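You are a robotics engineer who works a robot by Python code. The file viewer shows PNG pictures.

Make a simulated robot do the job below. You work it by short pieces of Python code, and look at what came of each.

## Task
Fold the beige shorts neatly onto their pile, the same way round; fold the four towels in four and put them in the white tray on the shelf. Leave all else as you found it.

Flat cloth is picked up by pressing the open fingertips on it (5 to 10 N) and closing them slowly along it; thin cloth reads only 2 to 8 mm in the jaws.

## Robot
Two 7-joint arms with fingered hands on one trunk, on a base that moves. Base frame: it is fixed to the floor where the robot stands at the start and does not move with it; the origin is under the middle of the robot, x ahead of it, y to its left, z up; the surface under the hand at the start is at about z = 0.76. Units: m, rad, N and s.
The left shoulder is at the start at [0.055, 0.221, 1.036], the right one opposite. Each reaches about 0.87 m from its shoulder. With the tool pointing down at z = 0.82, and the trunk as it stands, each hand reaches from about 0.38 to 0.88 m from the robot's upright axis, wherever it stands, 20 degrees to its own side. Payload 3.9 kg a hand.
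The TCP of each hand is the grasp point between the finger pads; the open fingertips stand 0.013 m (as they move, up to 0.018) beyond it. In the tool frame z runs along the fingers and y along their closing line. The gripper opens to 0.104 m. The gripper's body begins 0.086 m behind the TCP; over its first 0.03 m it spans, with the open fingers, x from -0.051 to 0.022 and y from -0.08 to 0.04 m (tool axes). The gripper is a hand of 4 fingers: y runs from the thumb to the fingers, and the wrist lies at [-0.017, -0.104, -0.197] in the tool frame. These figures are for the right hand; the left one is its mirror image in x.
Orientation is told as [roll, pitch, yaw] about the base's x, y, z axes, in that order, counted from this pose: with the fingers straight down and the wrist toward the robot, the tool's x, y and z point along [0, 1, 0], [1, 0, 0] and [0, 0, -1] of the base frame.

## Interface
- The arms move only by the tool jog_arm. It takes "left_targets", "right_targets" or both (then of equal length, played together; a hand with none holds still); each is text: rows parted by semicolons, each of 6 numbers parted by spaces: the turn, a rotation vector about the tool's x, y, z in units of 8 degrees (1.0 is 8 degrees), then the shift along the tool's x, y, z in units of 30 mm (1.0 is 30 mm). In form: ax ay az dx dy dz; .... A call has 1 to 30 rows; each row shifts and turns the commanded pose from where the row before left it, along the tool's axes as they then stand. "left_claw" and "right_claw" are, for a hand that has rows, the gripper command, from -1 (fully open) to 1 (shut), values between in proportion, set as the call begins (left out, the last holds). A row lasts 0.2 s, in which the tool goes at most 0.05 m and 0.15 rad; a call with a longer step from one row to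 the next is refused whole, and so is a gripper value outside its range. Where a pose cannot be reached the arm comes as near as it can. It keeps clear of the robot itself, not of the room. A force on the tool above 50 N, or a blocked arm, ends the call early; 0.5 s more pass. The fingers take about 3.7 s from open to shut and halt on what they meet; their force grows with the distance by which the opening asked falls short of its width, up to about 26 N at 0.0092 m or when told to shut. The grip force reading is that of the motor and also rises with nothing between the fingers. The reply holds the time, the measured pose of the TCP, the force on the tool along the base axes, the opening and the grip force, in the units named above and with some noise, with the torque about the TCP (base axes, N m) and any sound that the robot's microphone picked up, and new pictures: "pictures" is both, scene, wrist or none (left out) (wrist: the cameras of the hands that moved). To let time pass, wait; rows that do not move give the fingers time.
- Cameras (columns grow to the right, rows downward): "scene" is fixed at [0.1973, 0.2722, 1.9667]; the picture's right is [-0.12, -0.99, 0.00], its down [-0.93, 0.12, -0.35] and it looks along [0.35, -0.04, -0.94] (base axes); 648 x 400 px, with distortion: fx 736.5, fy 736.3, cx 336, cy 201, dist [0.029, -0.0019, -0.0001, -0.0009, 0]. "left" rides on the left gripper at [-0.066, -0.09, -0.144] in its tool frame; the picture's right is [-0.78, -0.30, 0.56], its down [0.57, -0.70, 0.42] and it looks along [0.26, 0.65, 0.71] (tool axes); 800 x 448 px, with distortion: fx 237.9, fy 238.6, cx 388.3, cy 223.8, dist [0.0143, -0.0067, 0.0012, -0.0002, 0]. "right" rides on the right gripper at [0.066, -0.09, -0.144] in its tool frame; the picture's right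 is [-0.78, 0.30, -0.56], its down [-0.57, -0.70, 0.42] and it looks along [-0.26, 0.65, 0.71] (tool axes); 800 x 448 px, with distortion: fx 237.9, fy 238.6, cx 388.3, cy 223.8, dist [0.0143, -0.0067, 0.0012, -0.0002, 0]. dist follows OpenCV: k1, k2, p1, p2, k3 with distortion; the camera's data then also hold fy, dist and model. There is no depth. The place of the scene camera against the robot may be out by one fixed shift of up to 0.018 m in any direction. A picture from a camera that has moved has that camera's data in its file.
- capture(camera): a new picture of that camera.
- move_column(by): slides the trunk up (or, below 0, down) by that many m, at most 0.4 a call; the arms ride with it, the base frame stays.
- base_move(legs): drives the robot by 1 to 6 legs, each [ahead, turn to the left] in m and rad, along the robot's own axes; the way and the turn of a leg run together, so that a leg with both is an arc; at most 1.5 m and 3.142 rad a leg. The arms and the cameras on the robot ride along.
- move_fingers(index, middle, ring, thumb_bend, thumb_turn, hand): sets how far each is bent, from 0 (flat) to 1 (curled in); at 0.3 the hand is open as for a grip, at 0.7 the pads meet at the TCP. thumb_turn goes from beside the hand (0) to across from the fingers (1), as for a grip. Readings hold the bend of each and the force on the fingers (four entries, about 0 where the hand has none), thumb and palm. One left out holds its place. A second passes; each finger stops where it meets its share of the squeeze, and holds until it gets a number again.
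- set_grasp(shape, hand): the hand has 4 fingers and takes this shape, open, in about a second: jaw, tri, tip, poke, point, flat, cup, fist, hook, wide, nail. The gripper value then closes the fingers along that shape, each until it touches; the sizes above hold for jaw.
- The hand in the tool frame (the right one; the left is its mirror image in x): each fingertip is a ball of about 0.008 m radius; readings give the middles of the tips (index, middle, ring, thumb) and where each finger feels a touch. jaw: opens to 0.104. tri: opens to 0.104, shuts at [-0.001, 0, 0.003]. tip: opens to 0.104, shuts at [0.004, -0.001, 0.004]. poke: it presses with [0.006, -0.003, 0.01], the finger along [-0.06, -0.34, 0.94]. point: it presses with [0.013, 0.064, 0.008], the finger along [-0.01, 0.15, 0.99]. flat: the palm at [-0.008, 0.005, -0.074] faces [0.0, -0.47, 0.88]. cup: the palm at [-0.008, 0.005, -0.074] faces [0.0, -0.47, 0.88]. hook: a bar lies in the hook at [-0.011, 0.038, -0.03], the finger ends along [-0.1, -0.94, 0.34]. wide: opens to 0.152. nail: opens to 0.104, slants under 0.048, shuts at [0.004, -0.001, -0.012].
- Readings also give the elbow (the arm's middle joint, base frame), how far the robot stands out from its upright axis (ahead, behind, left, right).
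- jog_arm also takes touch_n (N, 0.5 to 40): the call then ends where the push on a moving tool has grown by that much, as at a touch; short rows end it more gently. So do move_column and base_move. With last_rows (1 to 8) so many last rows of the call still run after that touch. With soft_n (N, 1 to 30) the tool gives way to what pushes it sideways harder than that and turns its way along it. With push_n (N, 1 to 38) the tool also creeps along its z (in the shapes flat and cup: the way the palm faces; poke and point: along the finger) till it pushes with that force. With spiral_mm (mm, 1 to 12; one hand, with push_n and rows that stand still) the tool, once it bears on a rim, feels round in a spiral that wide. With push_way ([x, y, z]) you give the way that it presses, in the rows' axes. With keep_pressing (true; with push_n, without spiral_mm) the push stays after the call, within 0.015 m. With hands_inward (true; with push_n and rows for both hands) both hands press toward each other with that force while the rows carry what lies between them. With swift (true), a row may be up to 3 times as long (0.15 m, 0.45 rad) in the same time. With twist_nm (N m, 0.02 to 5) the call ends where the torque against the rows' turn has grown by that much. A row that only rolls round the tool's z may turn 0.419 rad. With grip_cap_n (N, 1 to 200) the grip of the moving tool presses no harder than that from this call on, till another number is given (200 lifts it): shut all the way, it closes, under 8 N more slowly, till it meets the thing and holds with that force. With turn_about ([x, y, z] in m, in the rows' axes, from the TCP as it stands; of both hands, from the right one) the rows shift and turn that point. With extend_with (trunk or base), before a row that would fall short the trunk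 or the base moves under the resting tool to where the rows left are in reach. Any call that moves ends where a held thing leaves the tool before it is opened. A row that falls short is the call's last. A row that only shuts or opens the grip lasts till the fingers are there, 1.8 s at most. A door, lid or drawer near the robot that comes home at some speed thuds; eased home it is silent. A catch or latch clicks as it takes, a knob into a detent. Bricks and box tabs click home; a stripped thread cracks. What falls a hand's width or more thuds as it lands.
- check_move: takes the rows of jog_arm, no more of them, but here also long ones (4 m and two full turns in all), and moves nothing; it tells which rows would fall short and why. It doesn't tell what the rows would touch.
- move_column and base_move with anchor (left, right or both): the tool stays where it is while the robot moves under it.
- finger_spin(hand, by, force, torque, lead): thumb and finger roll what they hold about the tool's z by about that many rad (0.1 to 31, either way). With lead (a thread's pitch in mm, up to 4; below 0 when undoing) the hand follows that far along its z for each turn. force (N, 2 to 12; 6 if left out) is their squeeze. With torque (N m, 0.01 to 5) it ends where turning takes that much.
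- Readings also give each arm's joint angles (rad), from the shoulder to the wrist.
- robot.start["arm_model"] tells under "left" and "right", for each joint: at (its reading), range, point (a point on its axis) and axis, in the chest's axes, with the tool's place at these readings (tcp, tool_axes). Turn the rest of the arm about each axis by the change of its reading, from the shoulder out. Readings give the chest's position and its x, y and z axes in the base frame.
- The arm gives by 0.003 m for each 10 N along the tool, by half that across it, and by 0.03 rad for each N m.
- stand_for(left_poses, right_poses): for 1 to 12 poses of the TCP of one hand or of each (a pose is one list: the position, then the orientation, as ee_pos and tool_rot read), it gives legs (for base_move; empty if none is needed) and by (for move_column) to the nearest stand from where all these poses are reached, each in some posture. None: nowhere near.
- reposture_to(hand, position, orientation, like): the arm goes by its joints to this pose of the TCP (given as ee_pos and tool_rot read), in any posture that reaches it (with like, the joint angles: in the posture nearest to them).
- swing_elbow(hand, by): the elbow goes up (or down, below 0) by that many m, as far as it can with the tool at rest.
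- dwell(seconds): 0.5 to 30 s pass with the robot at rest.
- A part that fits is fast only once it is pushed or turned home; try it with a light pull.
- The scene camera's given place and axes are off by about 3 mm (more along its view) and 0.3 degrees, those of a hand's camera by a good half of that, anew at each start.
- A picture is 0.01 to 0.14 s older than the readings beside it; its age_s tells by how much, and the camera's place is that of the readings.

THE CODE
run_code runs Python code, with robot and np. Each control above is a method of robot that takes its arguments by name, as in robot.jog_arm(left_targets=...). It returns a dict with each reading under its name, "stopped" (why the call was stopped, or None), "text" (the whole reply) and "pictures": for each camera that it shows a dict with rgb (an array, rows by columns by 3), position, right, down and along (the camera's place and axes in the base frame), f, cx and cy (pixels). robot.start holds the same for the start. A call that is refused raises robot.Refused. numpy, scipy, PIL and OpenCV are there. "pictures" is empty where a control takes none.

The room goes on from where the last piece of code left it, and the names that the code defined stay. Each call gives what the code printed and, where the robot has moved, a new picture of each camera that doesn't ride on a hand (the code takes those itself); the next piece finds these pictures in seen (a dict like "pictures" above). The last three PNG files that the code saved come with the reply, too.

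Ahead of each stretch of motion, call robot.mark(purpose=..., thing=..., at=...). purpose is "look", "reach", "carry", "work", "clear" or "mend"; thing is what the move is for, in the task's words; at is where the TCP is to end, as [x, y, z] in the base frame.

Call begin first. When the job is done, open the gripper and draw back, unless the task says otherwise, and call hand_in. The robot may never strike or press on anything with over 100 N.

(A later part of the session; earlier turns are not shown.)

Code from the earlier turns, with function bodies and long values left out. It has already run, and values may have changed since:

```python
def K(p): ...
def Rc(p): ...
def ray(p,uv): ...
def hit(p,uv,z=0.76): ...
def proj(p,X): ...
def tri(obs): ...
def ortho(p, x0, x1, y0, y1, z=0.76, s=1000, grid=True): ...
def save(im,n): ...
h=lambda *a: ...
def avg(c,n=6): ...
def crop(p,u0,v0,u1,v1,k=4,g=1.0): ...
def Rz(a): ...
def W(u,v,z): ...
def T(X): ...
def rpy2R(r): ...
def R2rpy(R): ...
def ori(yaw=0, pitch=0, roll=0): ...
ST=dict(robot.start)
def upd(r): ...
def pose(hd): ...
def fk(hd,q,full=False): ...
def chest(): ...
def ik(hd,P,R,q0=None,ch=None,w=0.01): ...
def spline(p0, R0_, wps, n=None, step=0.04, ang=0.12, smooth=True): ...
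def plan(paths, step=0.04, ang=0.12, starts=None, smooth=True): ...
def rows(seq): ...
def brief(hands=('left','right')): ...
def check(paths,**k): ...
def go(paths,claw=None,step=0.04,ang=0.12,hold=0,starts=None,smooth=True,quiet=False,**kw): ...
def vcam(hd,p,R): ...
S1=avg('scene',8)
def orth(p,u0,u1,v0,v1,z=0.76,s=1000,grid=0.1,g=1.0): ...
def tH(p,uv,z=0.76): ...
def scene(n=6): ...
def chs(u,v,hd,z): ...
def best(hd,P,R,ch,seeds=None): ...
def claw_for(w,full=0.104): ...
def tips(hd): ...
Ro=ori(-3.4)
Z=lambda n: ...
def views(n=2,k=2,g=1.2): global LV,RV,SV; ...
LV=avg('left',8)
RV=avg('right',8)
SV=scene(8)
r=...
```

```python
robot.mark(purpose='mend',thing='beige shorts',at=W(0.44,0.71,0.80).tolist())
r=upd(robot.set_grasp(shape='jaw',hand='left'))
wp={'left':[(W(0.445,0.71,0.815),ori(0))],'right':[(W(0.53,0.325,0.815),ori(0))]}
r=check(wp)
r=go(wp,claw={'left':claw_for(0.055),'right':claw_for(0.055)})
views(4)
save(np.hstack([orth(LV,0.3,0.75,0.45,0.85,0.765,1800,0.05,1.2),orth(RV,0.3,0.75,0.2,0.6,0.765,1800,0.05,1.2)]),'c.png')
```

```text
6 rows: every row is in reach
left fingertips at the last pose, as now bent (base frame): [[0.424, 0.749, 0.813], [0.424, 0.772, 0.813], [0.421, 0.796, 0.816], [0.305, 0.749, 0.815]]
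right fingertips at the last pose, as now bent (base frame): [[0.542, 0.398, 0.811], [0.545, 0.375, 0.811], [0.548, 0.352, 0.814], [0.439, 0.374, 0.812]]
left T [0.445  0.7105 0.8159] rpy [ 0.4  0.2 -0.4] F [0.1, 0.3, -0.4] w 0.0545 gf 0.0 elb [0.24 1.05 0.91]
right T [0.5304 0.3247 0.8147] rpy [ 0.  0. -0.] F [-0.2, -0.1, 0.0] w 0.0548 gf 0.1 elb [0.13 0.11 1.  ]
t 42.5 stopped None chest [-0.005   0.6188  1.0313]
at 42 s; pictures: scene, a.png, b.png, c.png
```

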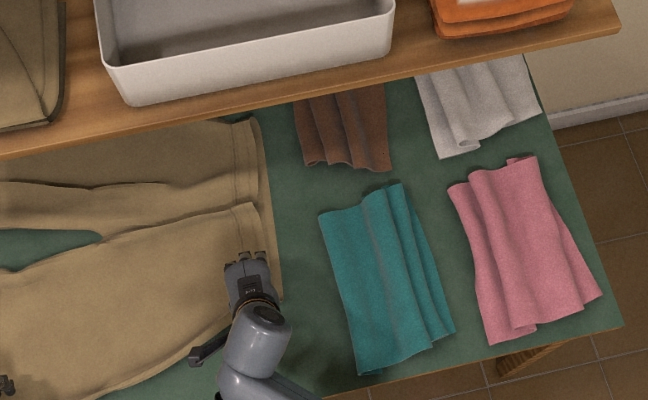

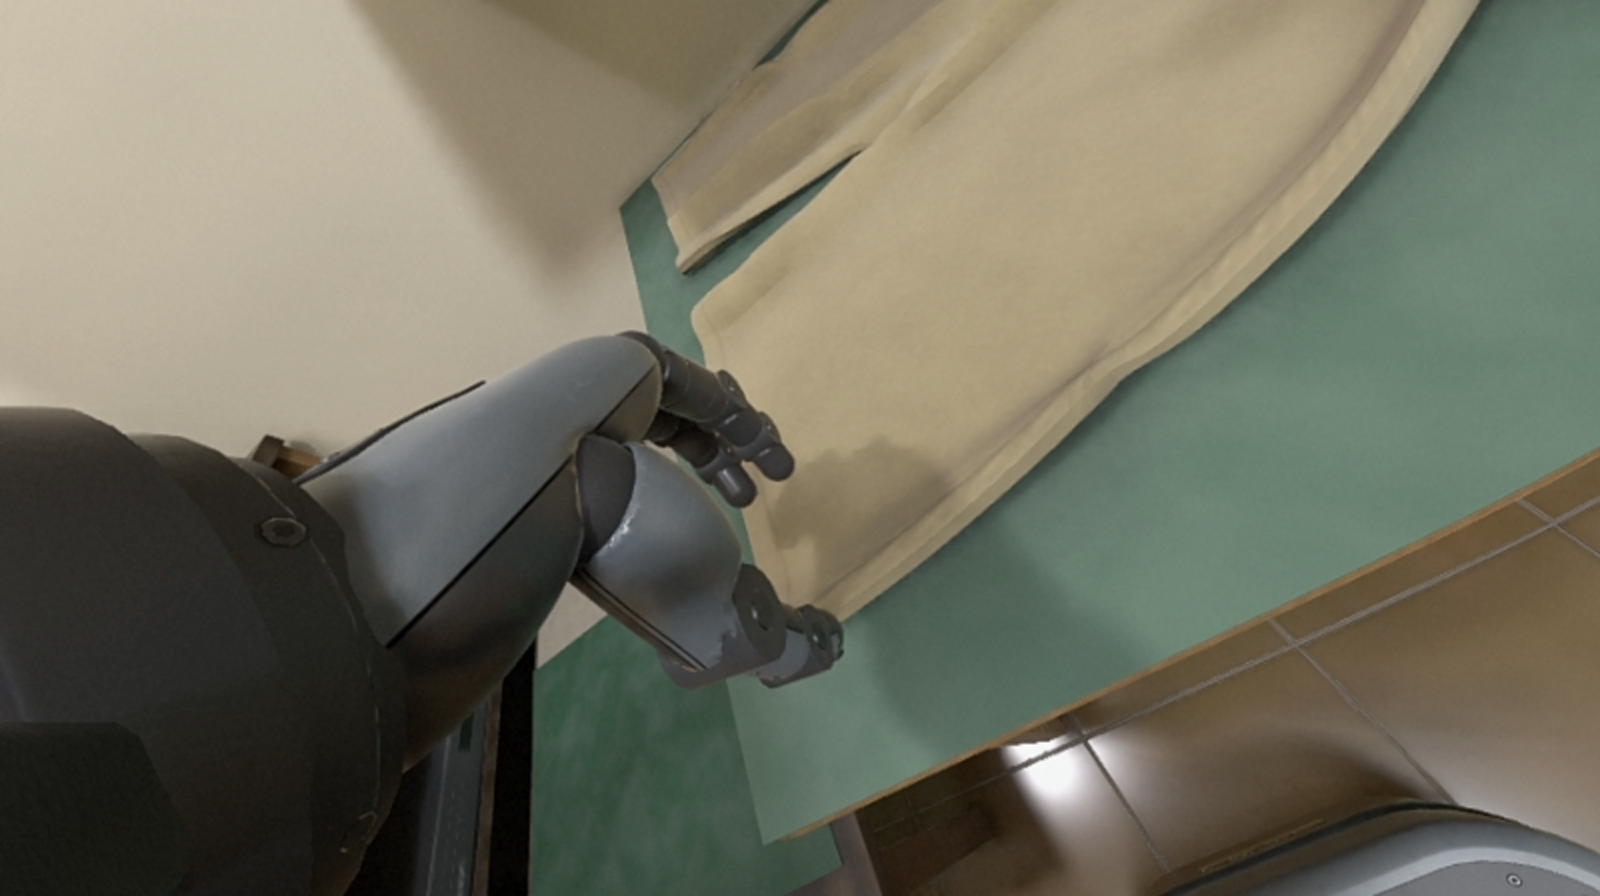

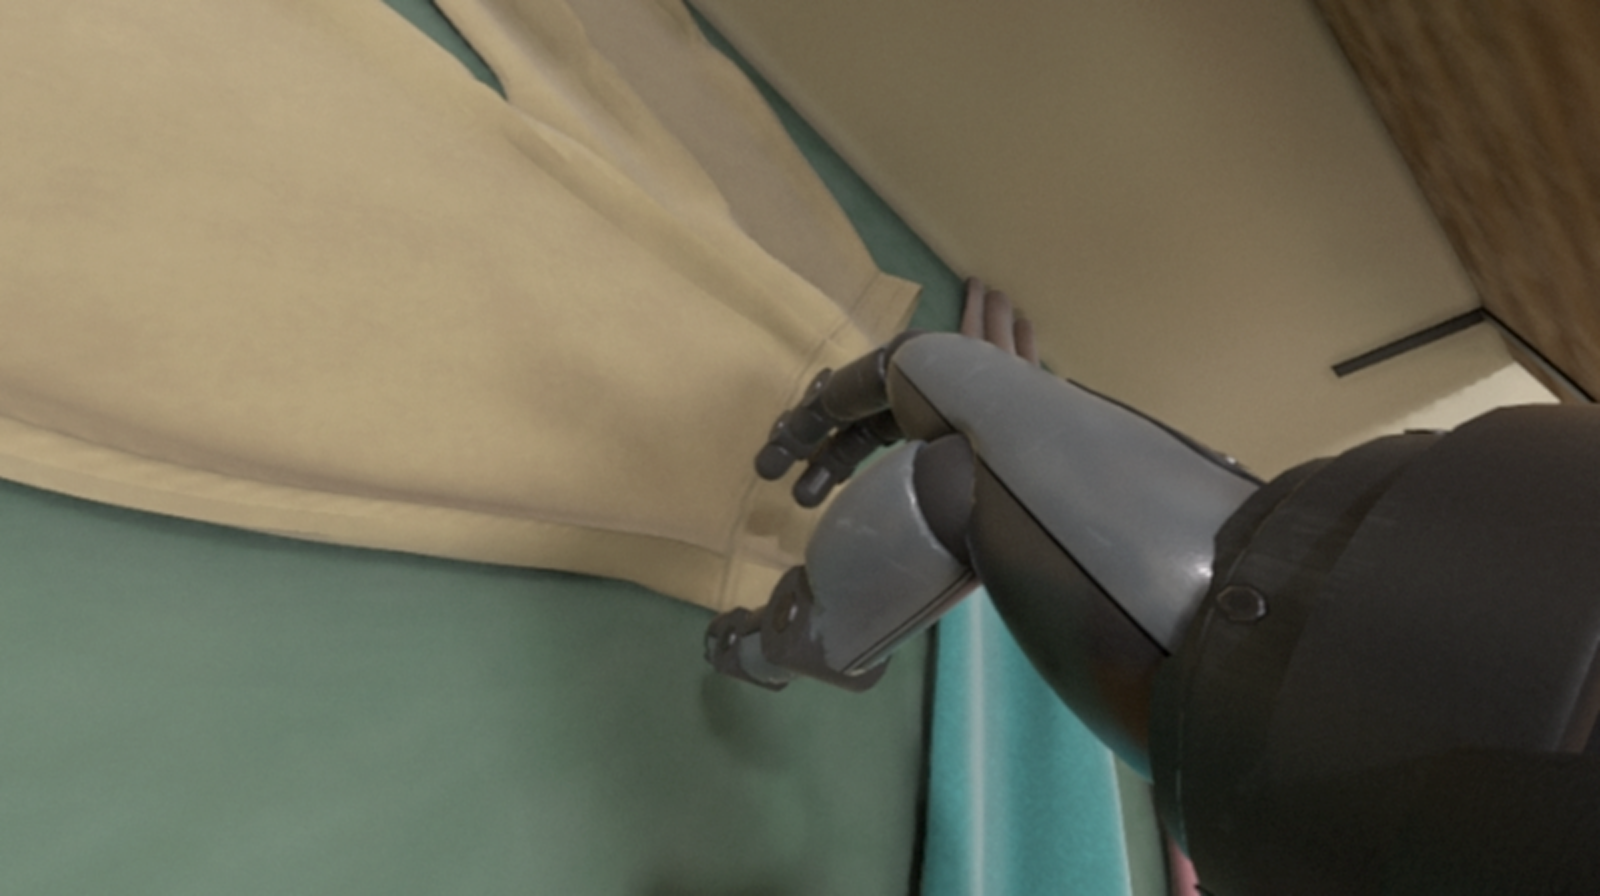

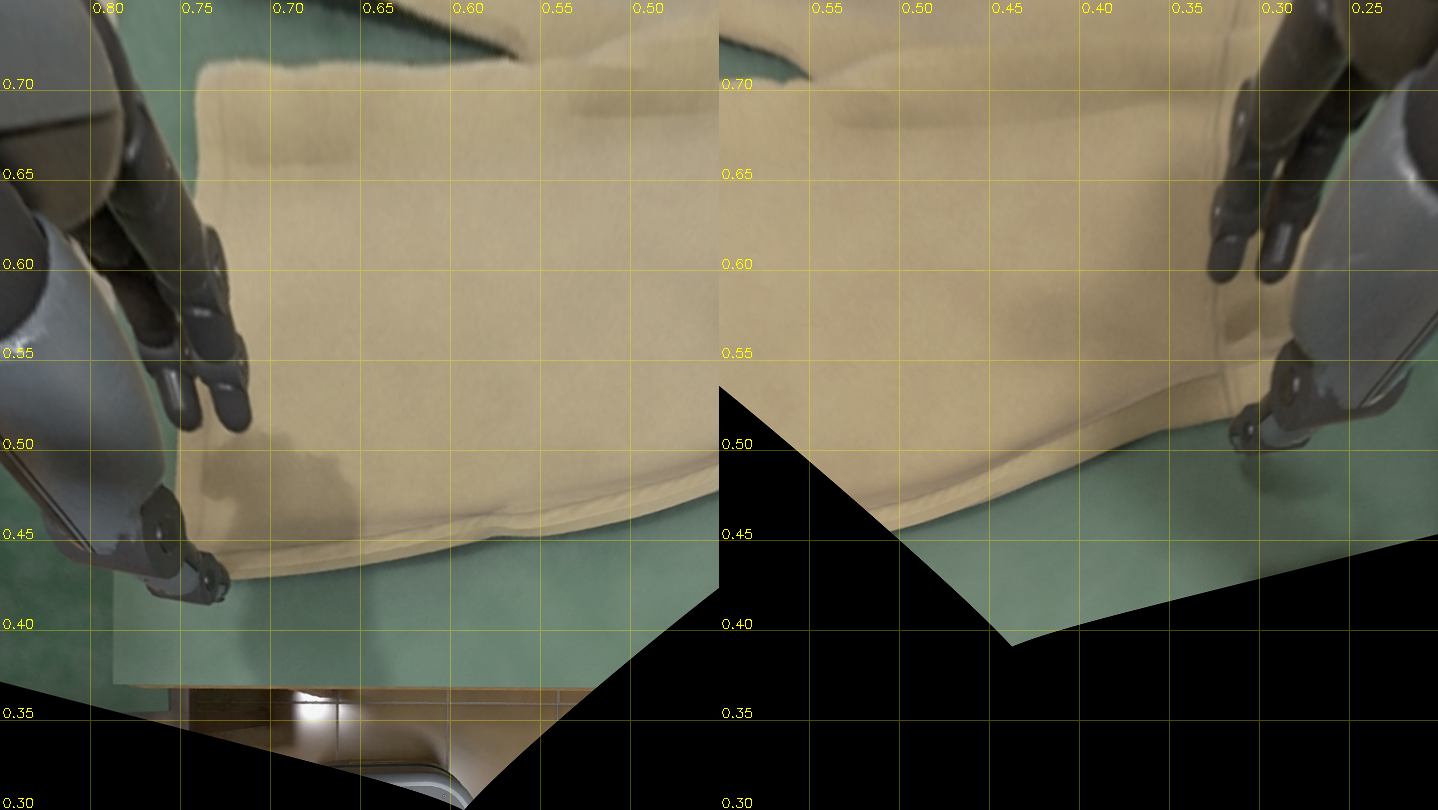

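```python
def press_close(hands,f=6,n=8,pre=4,cl=1):
    a={hd+'_targets':Z(pre) for hd in hands}
    r=upd(robot.jog_arm(**a,push_n=f));brief(hands)
    a={hd+'_targets':Z(n) for hd in hands};a.update({hd+'_claw':cl for hd in hands})
    r=upd(robot.jog_arm(**a,push_n=f));brief(hands)
    for hd in hands: print(hd,tips(hd).round(3).tolist())
    return r
def zoom(k=5):
    global LV,RV,SV
    LV=avg('left',4);RV=avg('right',4);SV=scene(3)
    save(np.hstack([crop(LV,0,0,800,448,1,1.2),crop(RV,0,0,800,448,1,1.2)]),'a.png')
    save(np.hstack([crop(LV,320,190,480,350,k,1.5),crop(RV,290,190,450,350,k,1.5)]),'b.png')
robot.mark(purpose='reach',thing='beige shorts',at=W(0.446,0.71,0.771).tolist())
r=go({'left':[(W(0.446,0.712,0.777),ori(0,3))],'right':[(W(0.536,0.322,0.777),ori(0,3))]},step=0.02)
r=press_close(['left','right'])
zoom()
```

```text
left T [0.4452 0.7124 0.7769] rpy [-0.2 -3.   0.1] F [0.0, 0.2, -0.2] w 0.0545 gf 0.1 elb [0.22 1.05 0.9 ]
right T [0.5357 0.3223 0.7766] rpy [ 0. -3. -0.] F [0.3, 0.3, -0.3] w 0.0548 gf 0.1 elb [0.13 0.12 0.97]
t 43.3 stopped None chest [-0.0053  0.6189  1.0314]
left T [0.4457 0.7116 0.7721] rpy [-0.4 -2.8  0.1] F [-0.3, 0.3, 7.6] w 0.0548 gf 0.1 elb [0.22 1.05 0.9 ]
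right T [0.5356 0.3225 0.7719] rpy [ 0.  -2.9 -0. ] F [0.3, 0.1, 5.0] w 0.0548 gf 0.0 elb [0.13 0.12 0.97]
t 44.6 stopped None chest [-0.0065  0.6188  1.0312]
left T [0.4441 0.7118 0.7721] rpy [-0.3 -3.1 -0. ] F [-3.5, -0.5, 5.2] w 0.0 gf 26.1 elb [0.22 1.05 0.9 ]
right T [0.5351 0.3225 0.7706] rpy [-0.2 -3.2 -0. ] F [-1.8, -0.3, 6.0] w 0.0 gf 25.7 elb [0.13 0.12 0.97]
t 49.9 stopped None chest [-0.007   0.619   1.0312]
left [[0.445, 0.705, 0.768], [0.444, 0.723, 0.767], [0.443, 0.74, 0.773], [0.434, 0.713, 0.769]]
right [[0.535, 0.33, 0.768], [0.533, 0.311, 0.768], [0.535, 0.293, 0.769], [0.519, 0.322, 0.767]]
at 50 s; pictures: scene, a.png, b.png
```

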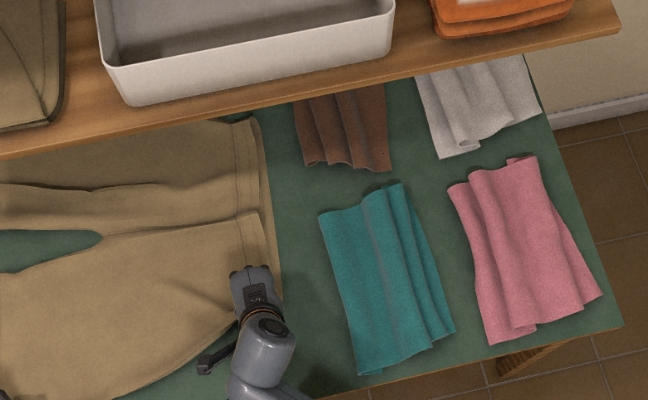

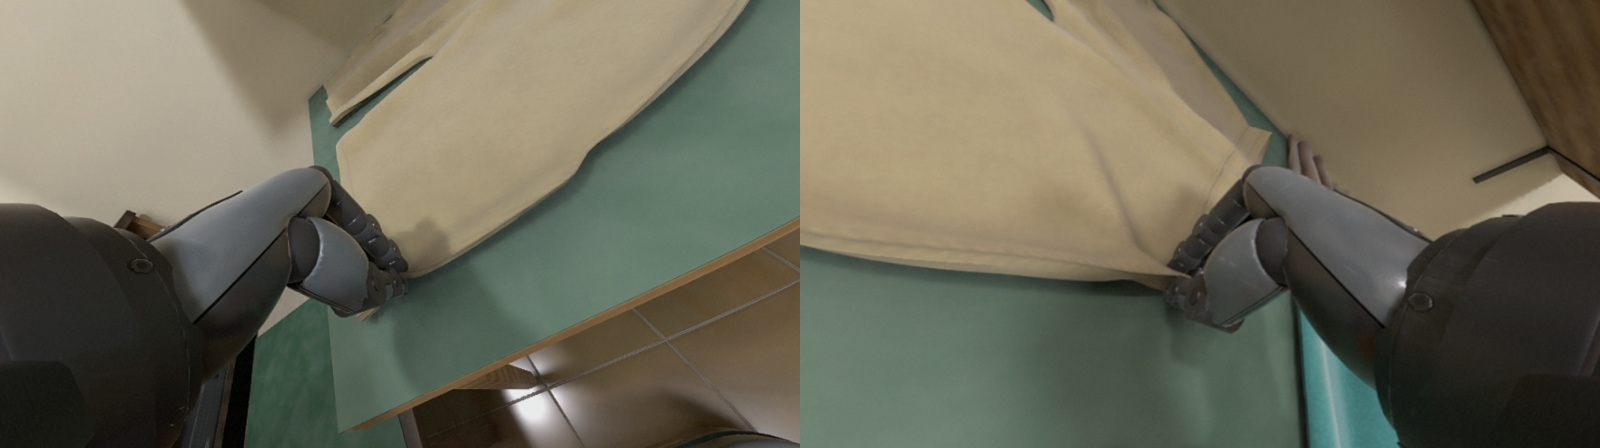

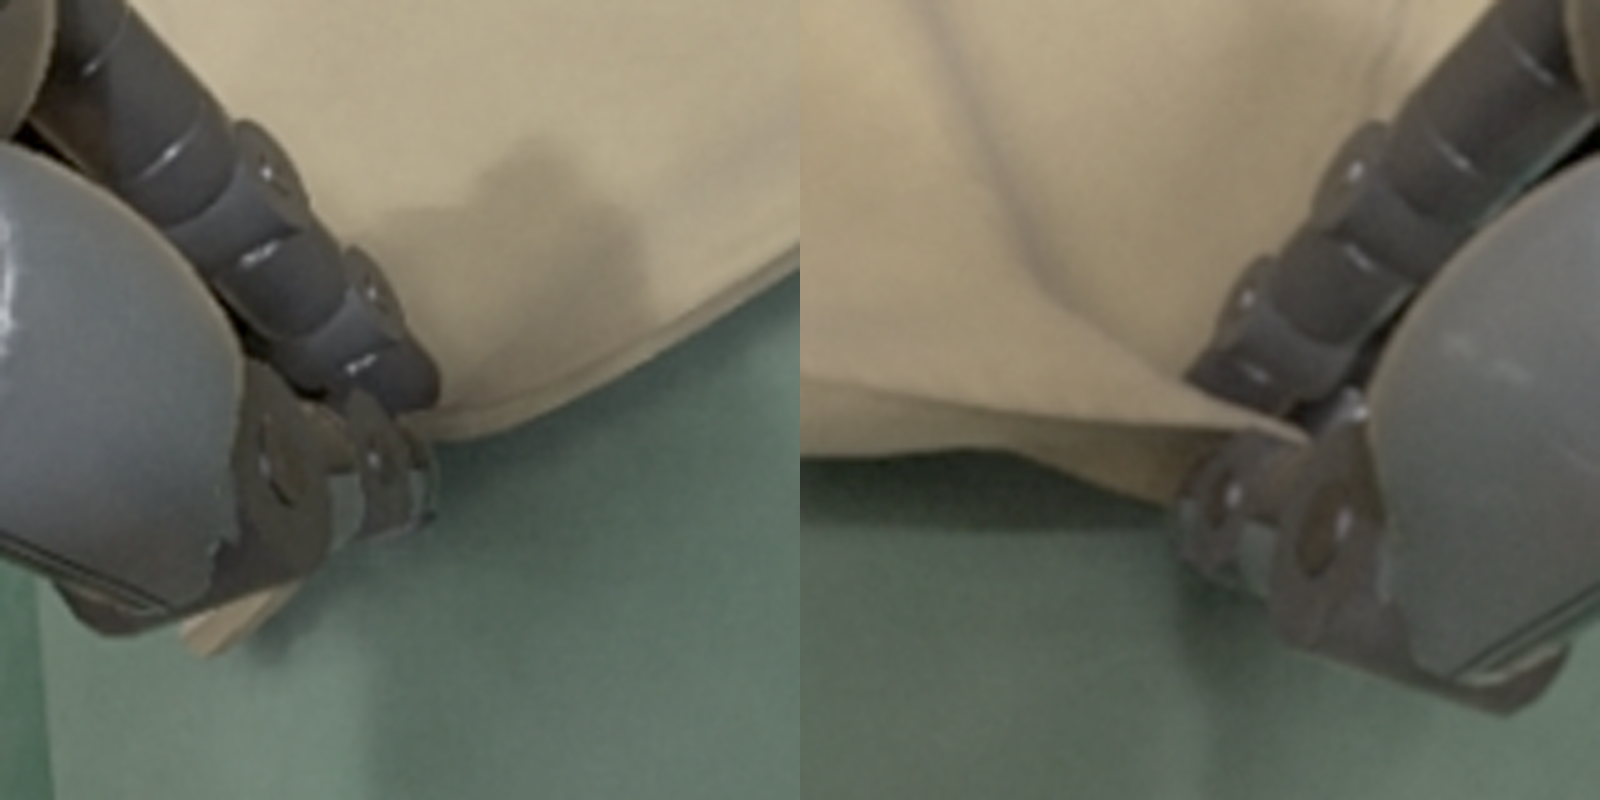

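```python
robot.mark(purpose='mend',thing='beige shorts',at=W(0.397,0.712,0.781).tolist())
r=go({'left':[(W(0.435,0.712,0.783),ori(0,3)),(W(0.397,0.714,0.781),ori(0,3))],'right':[(W(0.527,0.322,0.783),ori(0,3)),(W(0.490,0.320,0.781),ori(0,3))]},step=0.012)
zoom()
```

```text
left T [0.3999 0.7139 0.7773] rpy [-0.1 -2.9 -0. ] F [0.6, -0.4, -0.2] w 0.0 gf 26.1 elb [0.12 0.96 0.77]
right T [0.4911 0.3201 0.7773] rpy [ 0.2 -2.8  0.1] F [1.2, 1.1, -0.4] w 0.0 gf 26.3 elb [0.09 0.11 1.  ]
t 51.5 stopped None chest [-0.0043  0.6192  1.0306]
at 51 s; pictures: scene, a.png, b.png
```

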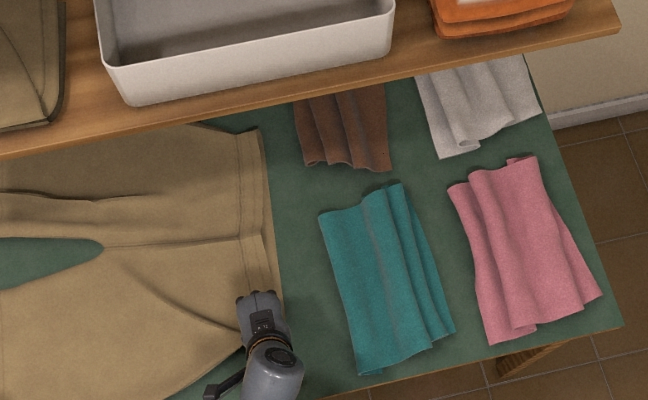

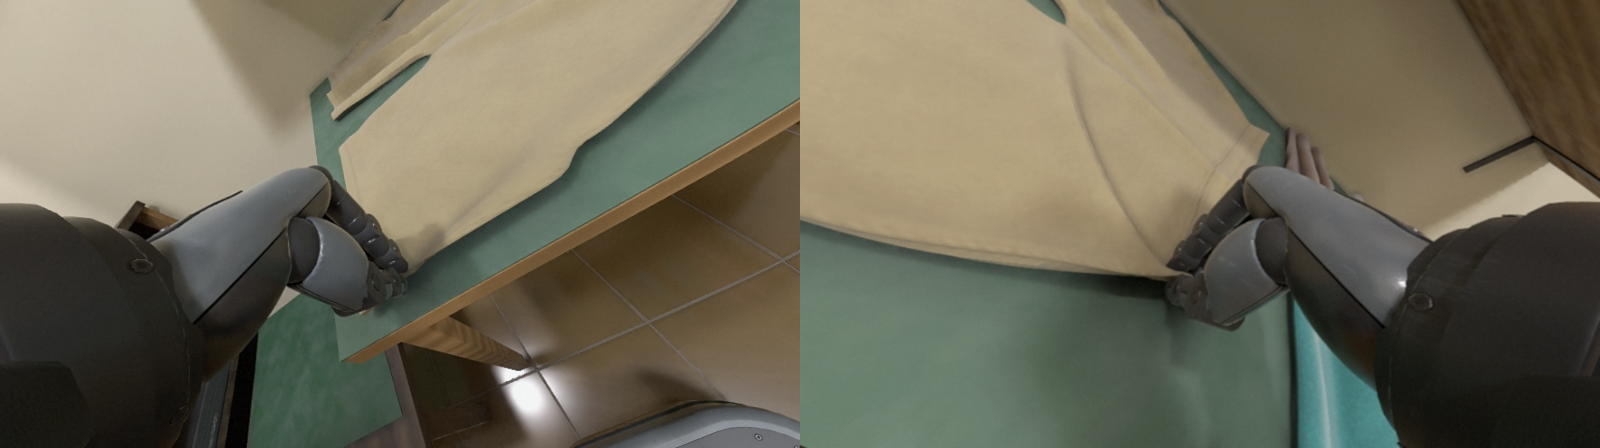

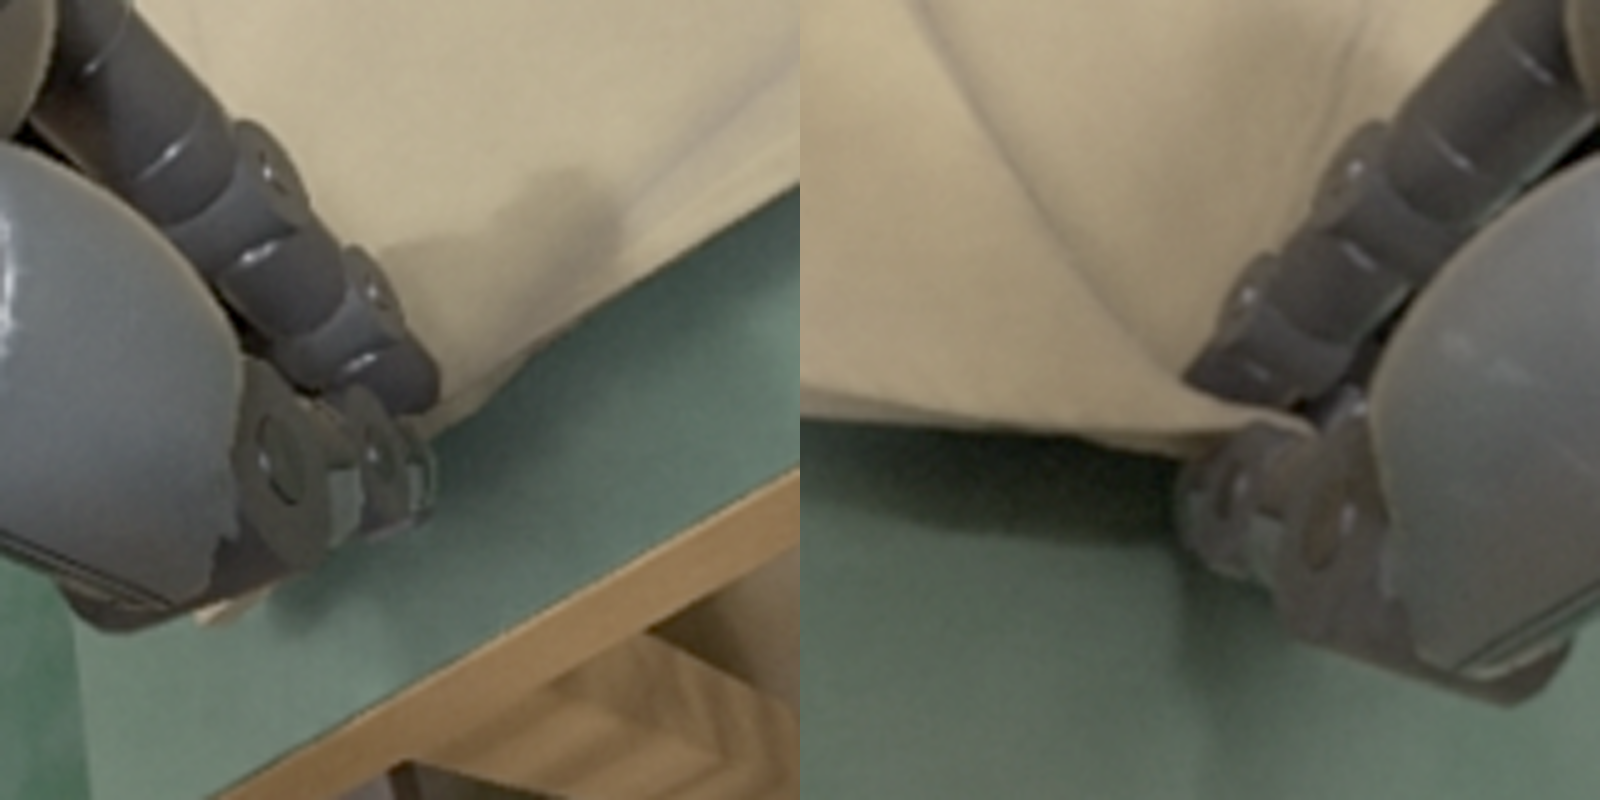

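```python
robot.mark(purpose='clear',thing='beige shorts',at=W(0.40,0.714,0.82).tolist())
r=go({'left':[(W(0.398,0.714,0.781),ori(0,3))],'right':[(W(0.489,0.320,0.781),ori(0,3))]},claw={'left':claw_for(0.06),'right':claw_for(0.06)},hold=6)
wp={'left':[(W(0.398,0.714,0.81),ori(0,3)),(W(0.50,0.71,0.84),ori(0,8)),(W(0.80,0.69,0.815),ori(0,15))],
    'right':[(W(0.485,0.32,0.81),ori(0,3)),(W(0.56,0.315,0.84),ori(0,8)),(W(0.73,0.305,0.815),ori(0,15))]}
robot.mark(purpose='reach',thing='beige shorts',at=W(0.80,0.69,0.815).tolist())
r=go(wp)
views(4)
save(np.hstack([orth(LV,0.6,1.08,0.45,0.85,0.762,1800,0.05,1.3),orth(RV,0.6,1.08,0.2,0.6,0.762,1800,0.05,1.3)]),'c.png')
```

```text
left T [0.3964 0.7137 0.7815] rpy [ 0.  -2.9 -0. ] F [0.1, 0.0, -0.4] w 0.0597 gf 0.1 elb [0.11 0.95 0.76]
right T [0.4886 0.3194 0.7808] rpy [ 0.2 -2.8 -0. ] F [0.2, 0.2, -0.3] w 0.0621 gf 0.1 elb [0.08 0.11 1.01]
t 53.0 stopped None chest [-0.0053  0.6187  1.0299]
left T [0.8003 0.6928 0.8156] rpy [  0.3 -15.    0.4] F [-0.2, 0.1, -0.4] w 0.0597 gf 0.2 elb [0.34 0.85 0.91]
right T [0.7305 0.3052 0.8162] rpy [ -0.1 -14.8   0.2] F [-0.1, 0.2, -0.3] w 0.0621 gf 0.0 elb [0.25 0.18 0.94]
t 55.9 stopped None chest [-0.005   0.619   1.0302]
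at 56 s; pictures: scene, a.png, b.png, c.png
```

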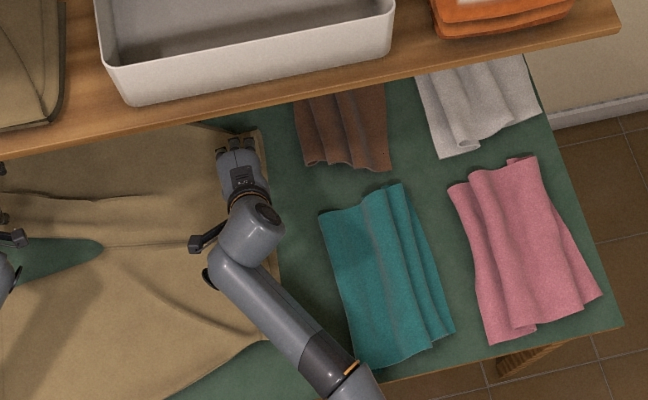

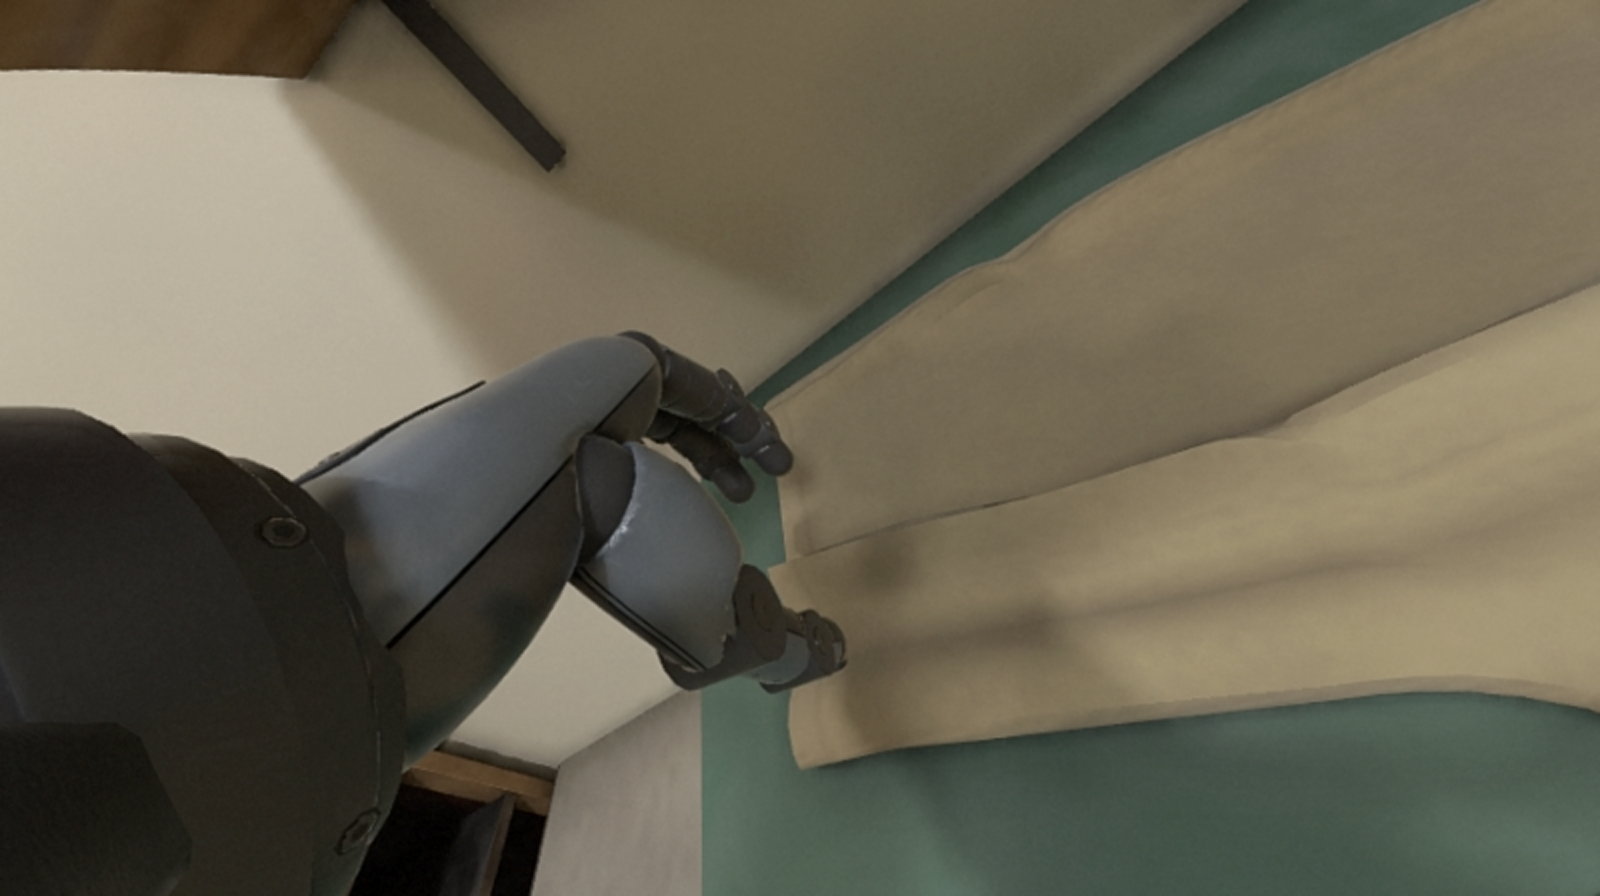

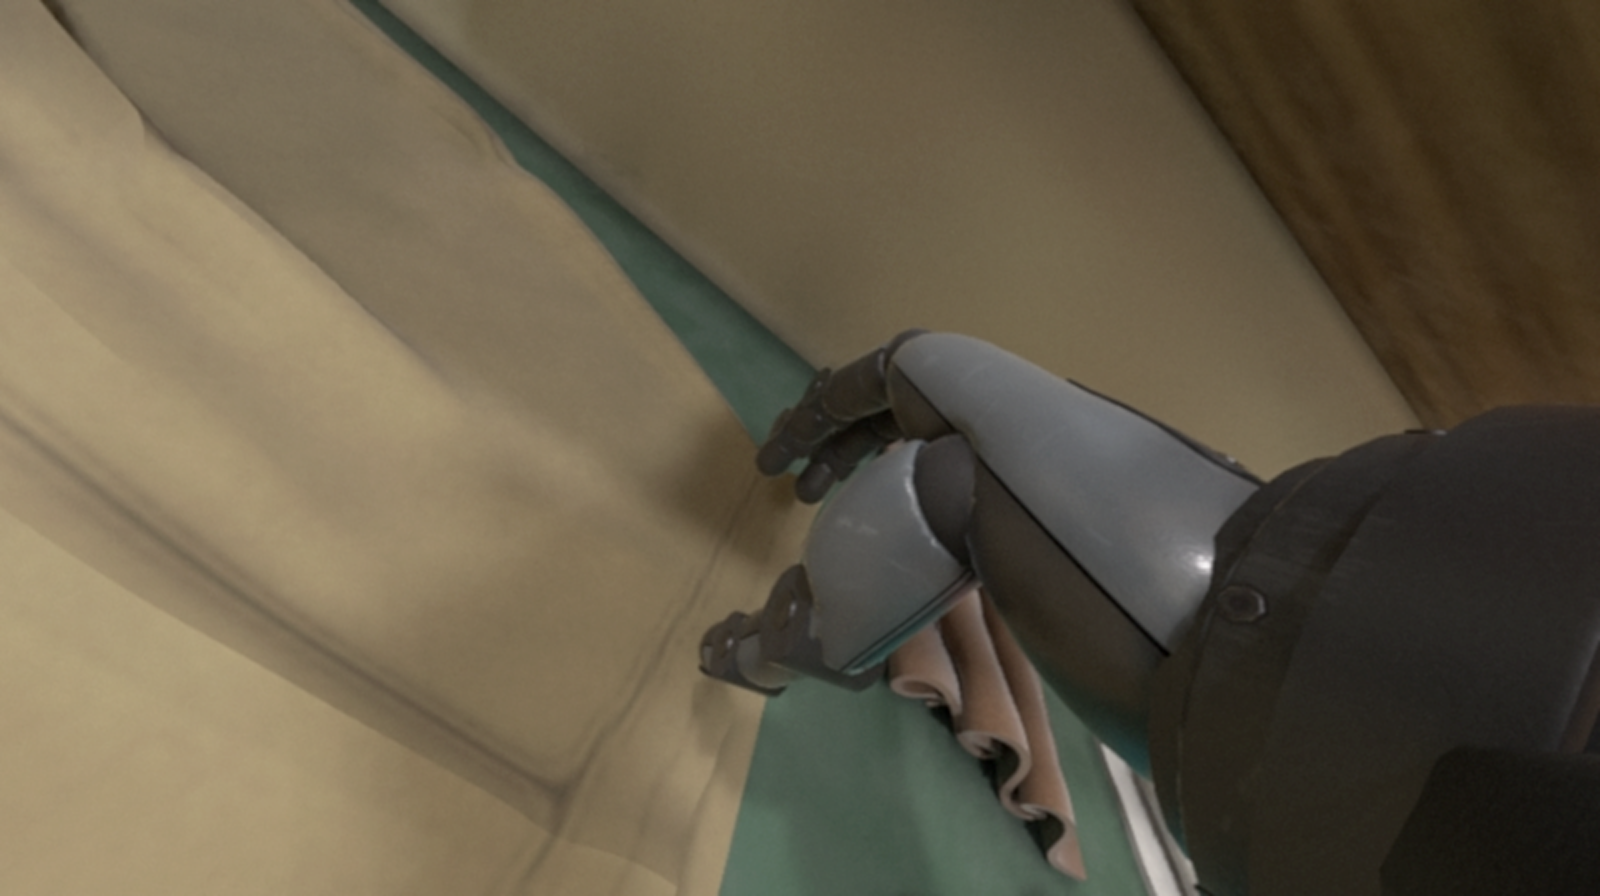

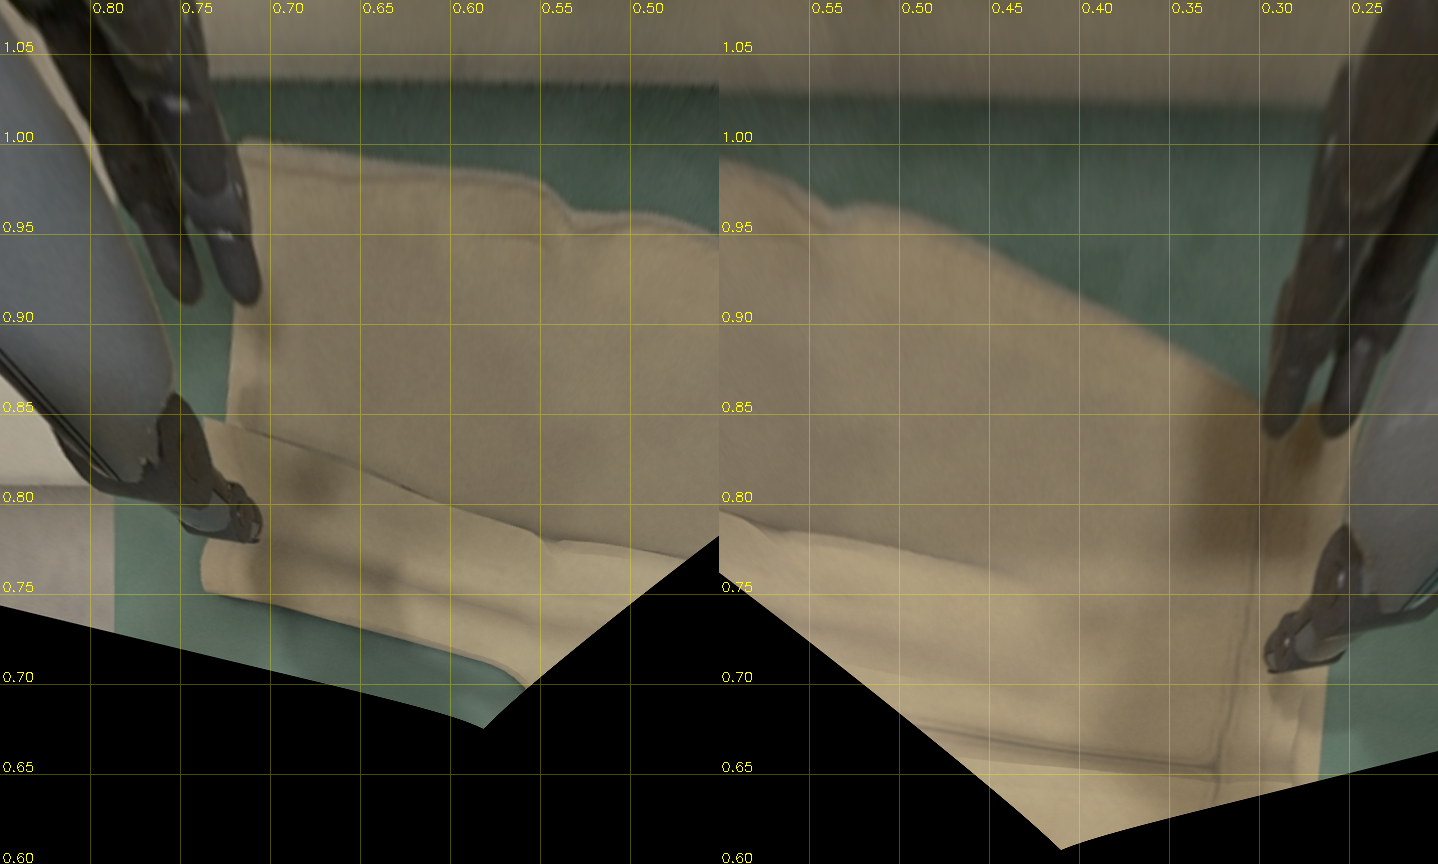

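```python
for u0 in (0.10,0.12,0.14,0.16):
    for hd,p in [('left',(0.968,0.675,0.772)),('right',(0.836,0.29,0.772))]:
        for pit in (0,):
            q,e,ea,pts=ik(hd,W(*p),ori(0,pit),None,chs(u0,0.622,1.3,1.03));print(u0,hd,round(e,4),round(ea,3),q.round(2),T(pts[3]).round(2))
r=robot.stand_for(left_poses=[list(W(0.968,0.675,0.772))+list(R2rpy(ori(0,-2)))],right_poses=[list(W(0.836,0.29,0.772))+list(R2rpy(ori(0,-2)))]);print(r['text'])
```

```text
0.1 left 0.0327 0.131 [ 1.52  0.13 -1.8   0.36  1.53 -0.63  0.76] [0.47 0.78 1.01]
0.1 right 0.0 0.0 [ 0.82  0.96 -0.7   1.35  0.91 -1.04  0.51] [0.39 0.21 0.94]
0.12 left 0.0207 0.087 [ 1.52  0.13 -1.74  0.36  1.52 -0.69  0.73] [0.49 0.78 1.01]
0.12 right 0.0 0.0 [ 0.76  1.02 -0.69  1.46  0.91 -1.05  0.56] [0.39 0.19 0.94]
0.14 left 0.0093 0.041 [ 1.52  0.13 -1.66  0.36  1.47 -0.76  0.7 ] [0.51 0.78 1.01]
0.14 right 0.0 0.0 [ 0.7   1.07 -0.67  1.57  0.9  -1.05  0.6 ] [0.39 0.18 0.94]
0.16 left 0.0004 0.002 [ 1.39  0.06 -0.87  0.35  0.72 -0.93  0.6 ] [0.52 0.77 0.99]
0.16 right 0.0 0.0 [ 0.64  1.13 -0.65  1.66  0.9  -1.05  0.65] [0.4  0.17 0.95]
legs: [[0.0, -0.464], [0.3354, 0.0], [0.0, 0.464]]
by: 0.0
at 56 s; pictures: scene
```

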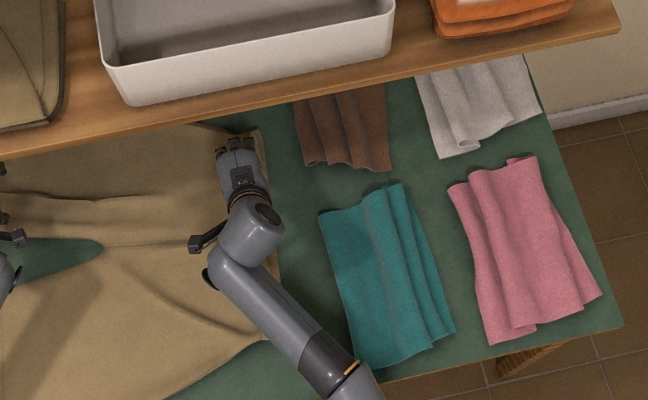

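```python
c=vcam('left',W(0.3999,0.7139,0.7773),ori(0,2.9))
print('foot',tH(c,[(528,357),(520,370),(530,366)],0))
for z in (0.05,0.15,0.25): print(z,'base',tH(c,[(575,445),(620,418),(700,401),(750,412),(799,440)],z).round(3).tolist())
c2=vcam('left',W(0.445,0.7105,0.8159),ori(-0.4,-0.2))
for a,b in [((700,401),h(1410,800))]: print(T(tri([(c,a),(c2,b)])[0]))
for st in [(0.10,0.60,-20),(0.08,0.60,-25),(0.10,0.58,-25),(0.12,0.55,-15),(0.14,0.50,0),(0.16,0.46,0)]:
    for hd,p in [('left',(0.968,0.675,0.772)),('right',(0.836,0.29,0.772))]:
        for zc in (1.03,):
            q,e,ea,pts=ik(hd,W(*p),ori(0,0),None,chs(*st,zc));print(st,hd,round(e,4),round(ea,3),q.round(2),T(pts[3]).round(2))
```

```text
foot [[0.4127 0.7415 0.    ]
 [0.3924 0.782  0.    ]
 [0.3914 0.7506 0.    ]]
0.05 base [[0.22, 0.752, 0.05], [0.237, 0.635, 0.05], [0.219, 0.487, 0.05], [0.18, 0.434, 0.05], [0.119, 0.404, 0.05]]
0.15 base [[0.23, 0.74, 0.15], [0.244, 0.637, 0.15], [0.229, 0.506, 0.15], [0.194, 0.458, 0.15], [0.14, 0.432, 0.15]]
0.25 base [[0.239, 0.728, 0.25], [0.252, 0.638, 0.25], [0.238, 0.524, 0.25], [0.208, 0.483, 0.25], [0.162, 0.46, 0.25]]
[0.2326 0.5008 0.1736]
(0.1, 0.6, -20) left 0.0 0.0 [ 0.99  0.54 -0.38  0.8   0.44 -1.12  0.54] [0.53 0.78 0.93]
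(0.1, 0.6, -20) right 0.0001 0.001 [ 1.29  0.25 -0.89  0.66  0.94 -0.94  0.28] [0.38 0.28 0.97]
(0.08, 0.6, -25) left 0.0 0.0 [ 0.97  0.63 -0.34  0.76  0.47 -1.1   0.51] [0.52 0.77 0.94]
(0.08, 0.6, -25) right 0.0163 0.071 [ 1.51  0.08 -1.46  0.37  1.53 -0.69  0.22] [0.36 0.33 1.01]
(0.1, 0.58, -25) left 0.0 0.0 [ 0.83  0.67 -0.26  0.98  0.45 -1.18  0.52] [0.53 0.78 0.91]
(0.1, 0.58, -25) right 0.0039 0.018 [ 1.5   0.06 -1.35  0.37  1.43 -0.77  0.23] [0.38 0.31 1.01]
(0.12, 0.55, -15) left 0.0 0.0 [ 0.96  0.53 -0.38  0.89  0.46 -1.14  0.49] [0.53 0.77 0.92]
(0.12, 0.55, -15) right 0.0 0.0 [ 1.11  0.47 -0.9   1.13  0.79 -1.07  0.56] [0.39 0.19 0.94]
(0.14, 0.5, 0) left 0.0002 0.001 [ 1.28  0.25 -0.59  0.42  0.63 -0.94  0.35] [0.51 0.71 0.98]
(0.14, 0.5, 0) right 0.0 0.0 [ 0.82  0.85 -0.79  1.61  0.71 -1.19  0.82] [0.43 0.1  0.92]
(0.16, 0.46, 0) left 0.0 0.0 [ 1.08  0.37 -0.46  0.78  0.53 -1.08  0.36] [0.52 0.72 0.94]
(0.16, 0.46, 0) right 0.0 0.0 [ 0.82  0.82 -0.82  1.69  0.64 -1.26  0.91] [0.45 0.07 0.92]
at 56 s; pictures: none, as the robot has not moved
```

```python
robot.mark(purpose='reach',thing='beige shorts',at=W(0.966,0.675,0.79).tolist())
r=upd(robot.base_move(legs=[[0.11,-0.33]],anchor='both'));brief();print(ST['robot x, y, heading'])
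wp={'left':[(W(0.93,0.678,0.805),ori(0,6)),(W(0.964,0.674,0.792),ori(0,0))],'right':[(W(0.81,0.295,0.805),ori(0,6)),(W(0.836,0.29,0.792),ori(0,0))]}
r=check(wp)
```

```text
left T [0.7998 0.6913 0.8159] rpy [  0.1 -15.1  -0. ] F [-0.1, 0.2, -0.3] w 0.0597 gf 0.1 elb [0.41 0.9  0.82]
right T [0.7292 0.3037 0.8159] rpy [ -0.1 -15.2  -0.3] F [0.2, -0.2, -0.1] w 0.0621 gf 0.1 elb [0.26 0.15 0.91]
t 59.4 stopped None chest [0.1027 0.6032 1.0311]
[0.0362, 0.6101, -0.206]
5 rows: every row is in reach
left fingertips at the last pose, as now bent (base frame): [[0.924, 0.768, 0.789], [0.922, 0.789, 0.789], [0.92, 0.811, 0.793], [0.847, 0.77, 0.789]]
right fingertips at the last pose, as now bent (base frame): [[0.835, 0.393, 0.788], [0.839, 0.372, 0.788], [0.841, 0.35, 0.792], [0.761, 0.374, 0.789]]
at 59 s; pictures: scene
```

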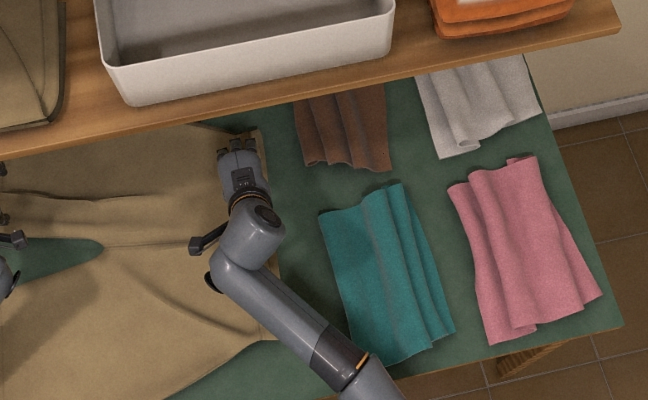

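```python
r=go(wp)
zoom()
save(np.hstack([orth(LV,0.8,1.08,0.5,0.8,0.763,2400,0.05,1.4),orth(RV,0.72,1.0,0.2,0.5,0.763,2400,0.05,1.4)]),'c.png')
print(tips('left'),tips('right'))
```

```text
left T [0.9638 0.6738 0.7922] rpy [ 0.2  0.1 -0. ] F [0.0, -0.4, -0.4] w 0.0597 gf 0.1 elb [0.53 0.78 0.94]
right T [0.836  0.2902 0.7925] rpy [-0.1  0.  -0. ] F [0.6, 0.3, -0.2] w 0.0621 gf 0.0 elb [0.38 0.25 0.98]
t 61.1 stopped None chest [0.1027 0.6032 1.0316]
[[1.0018 0.6636 0.7885]
 [1.0018 0.685  0.7884]
 [1.0018 0.7067 0.7916]
 [0.9256 0.6737 0.7897]] [[0.8734 0.3003 0.7887]
 [0.8743 0.279  0.7875]
 [0.8741 0.2572 0.7919]
 [0.7974 0.2904 0.7898]]
at 61 s; pictures: scene, a.png, b.png, c.png
```

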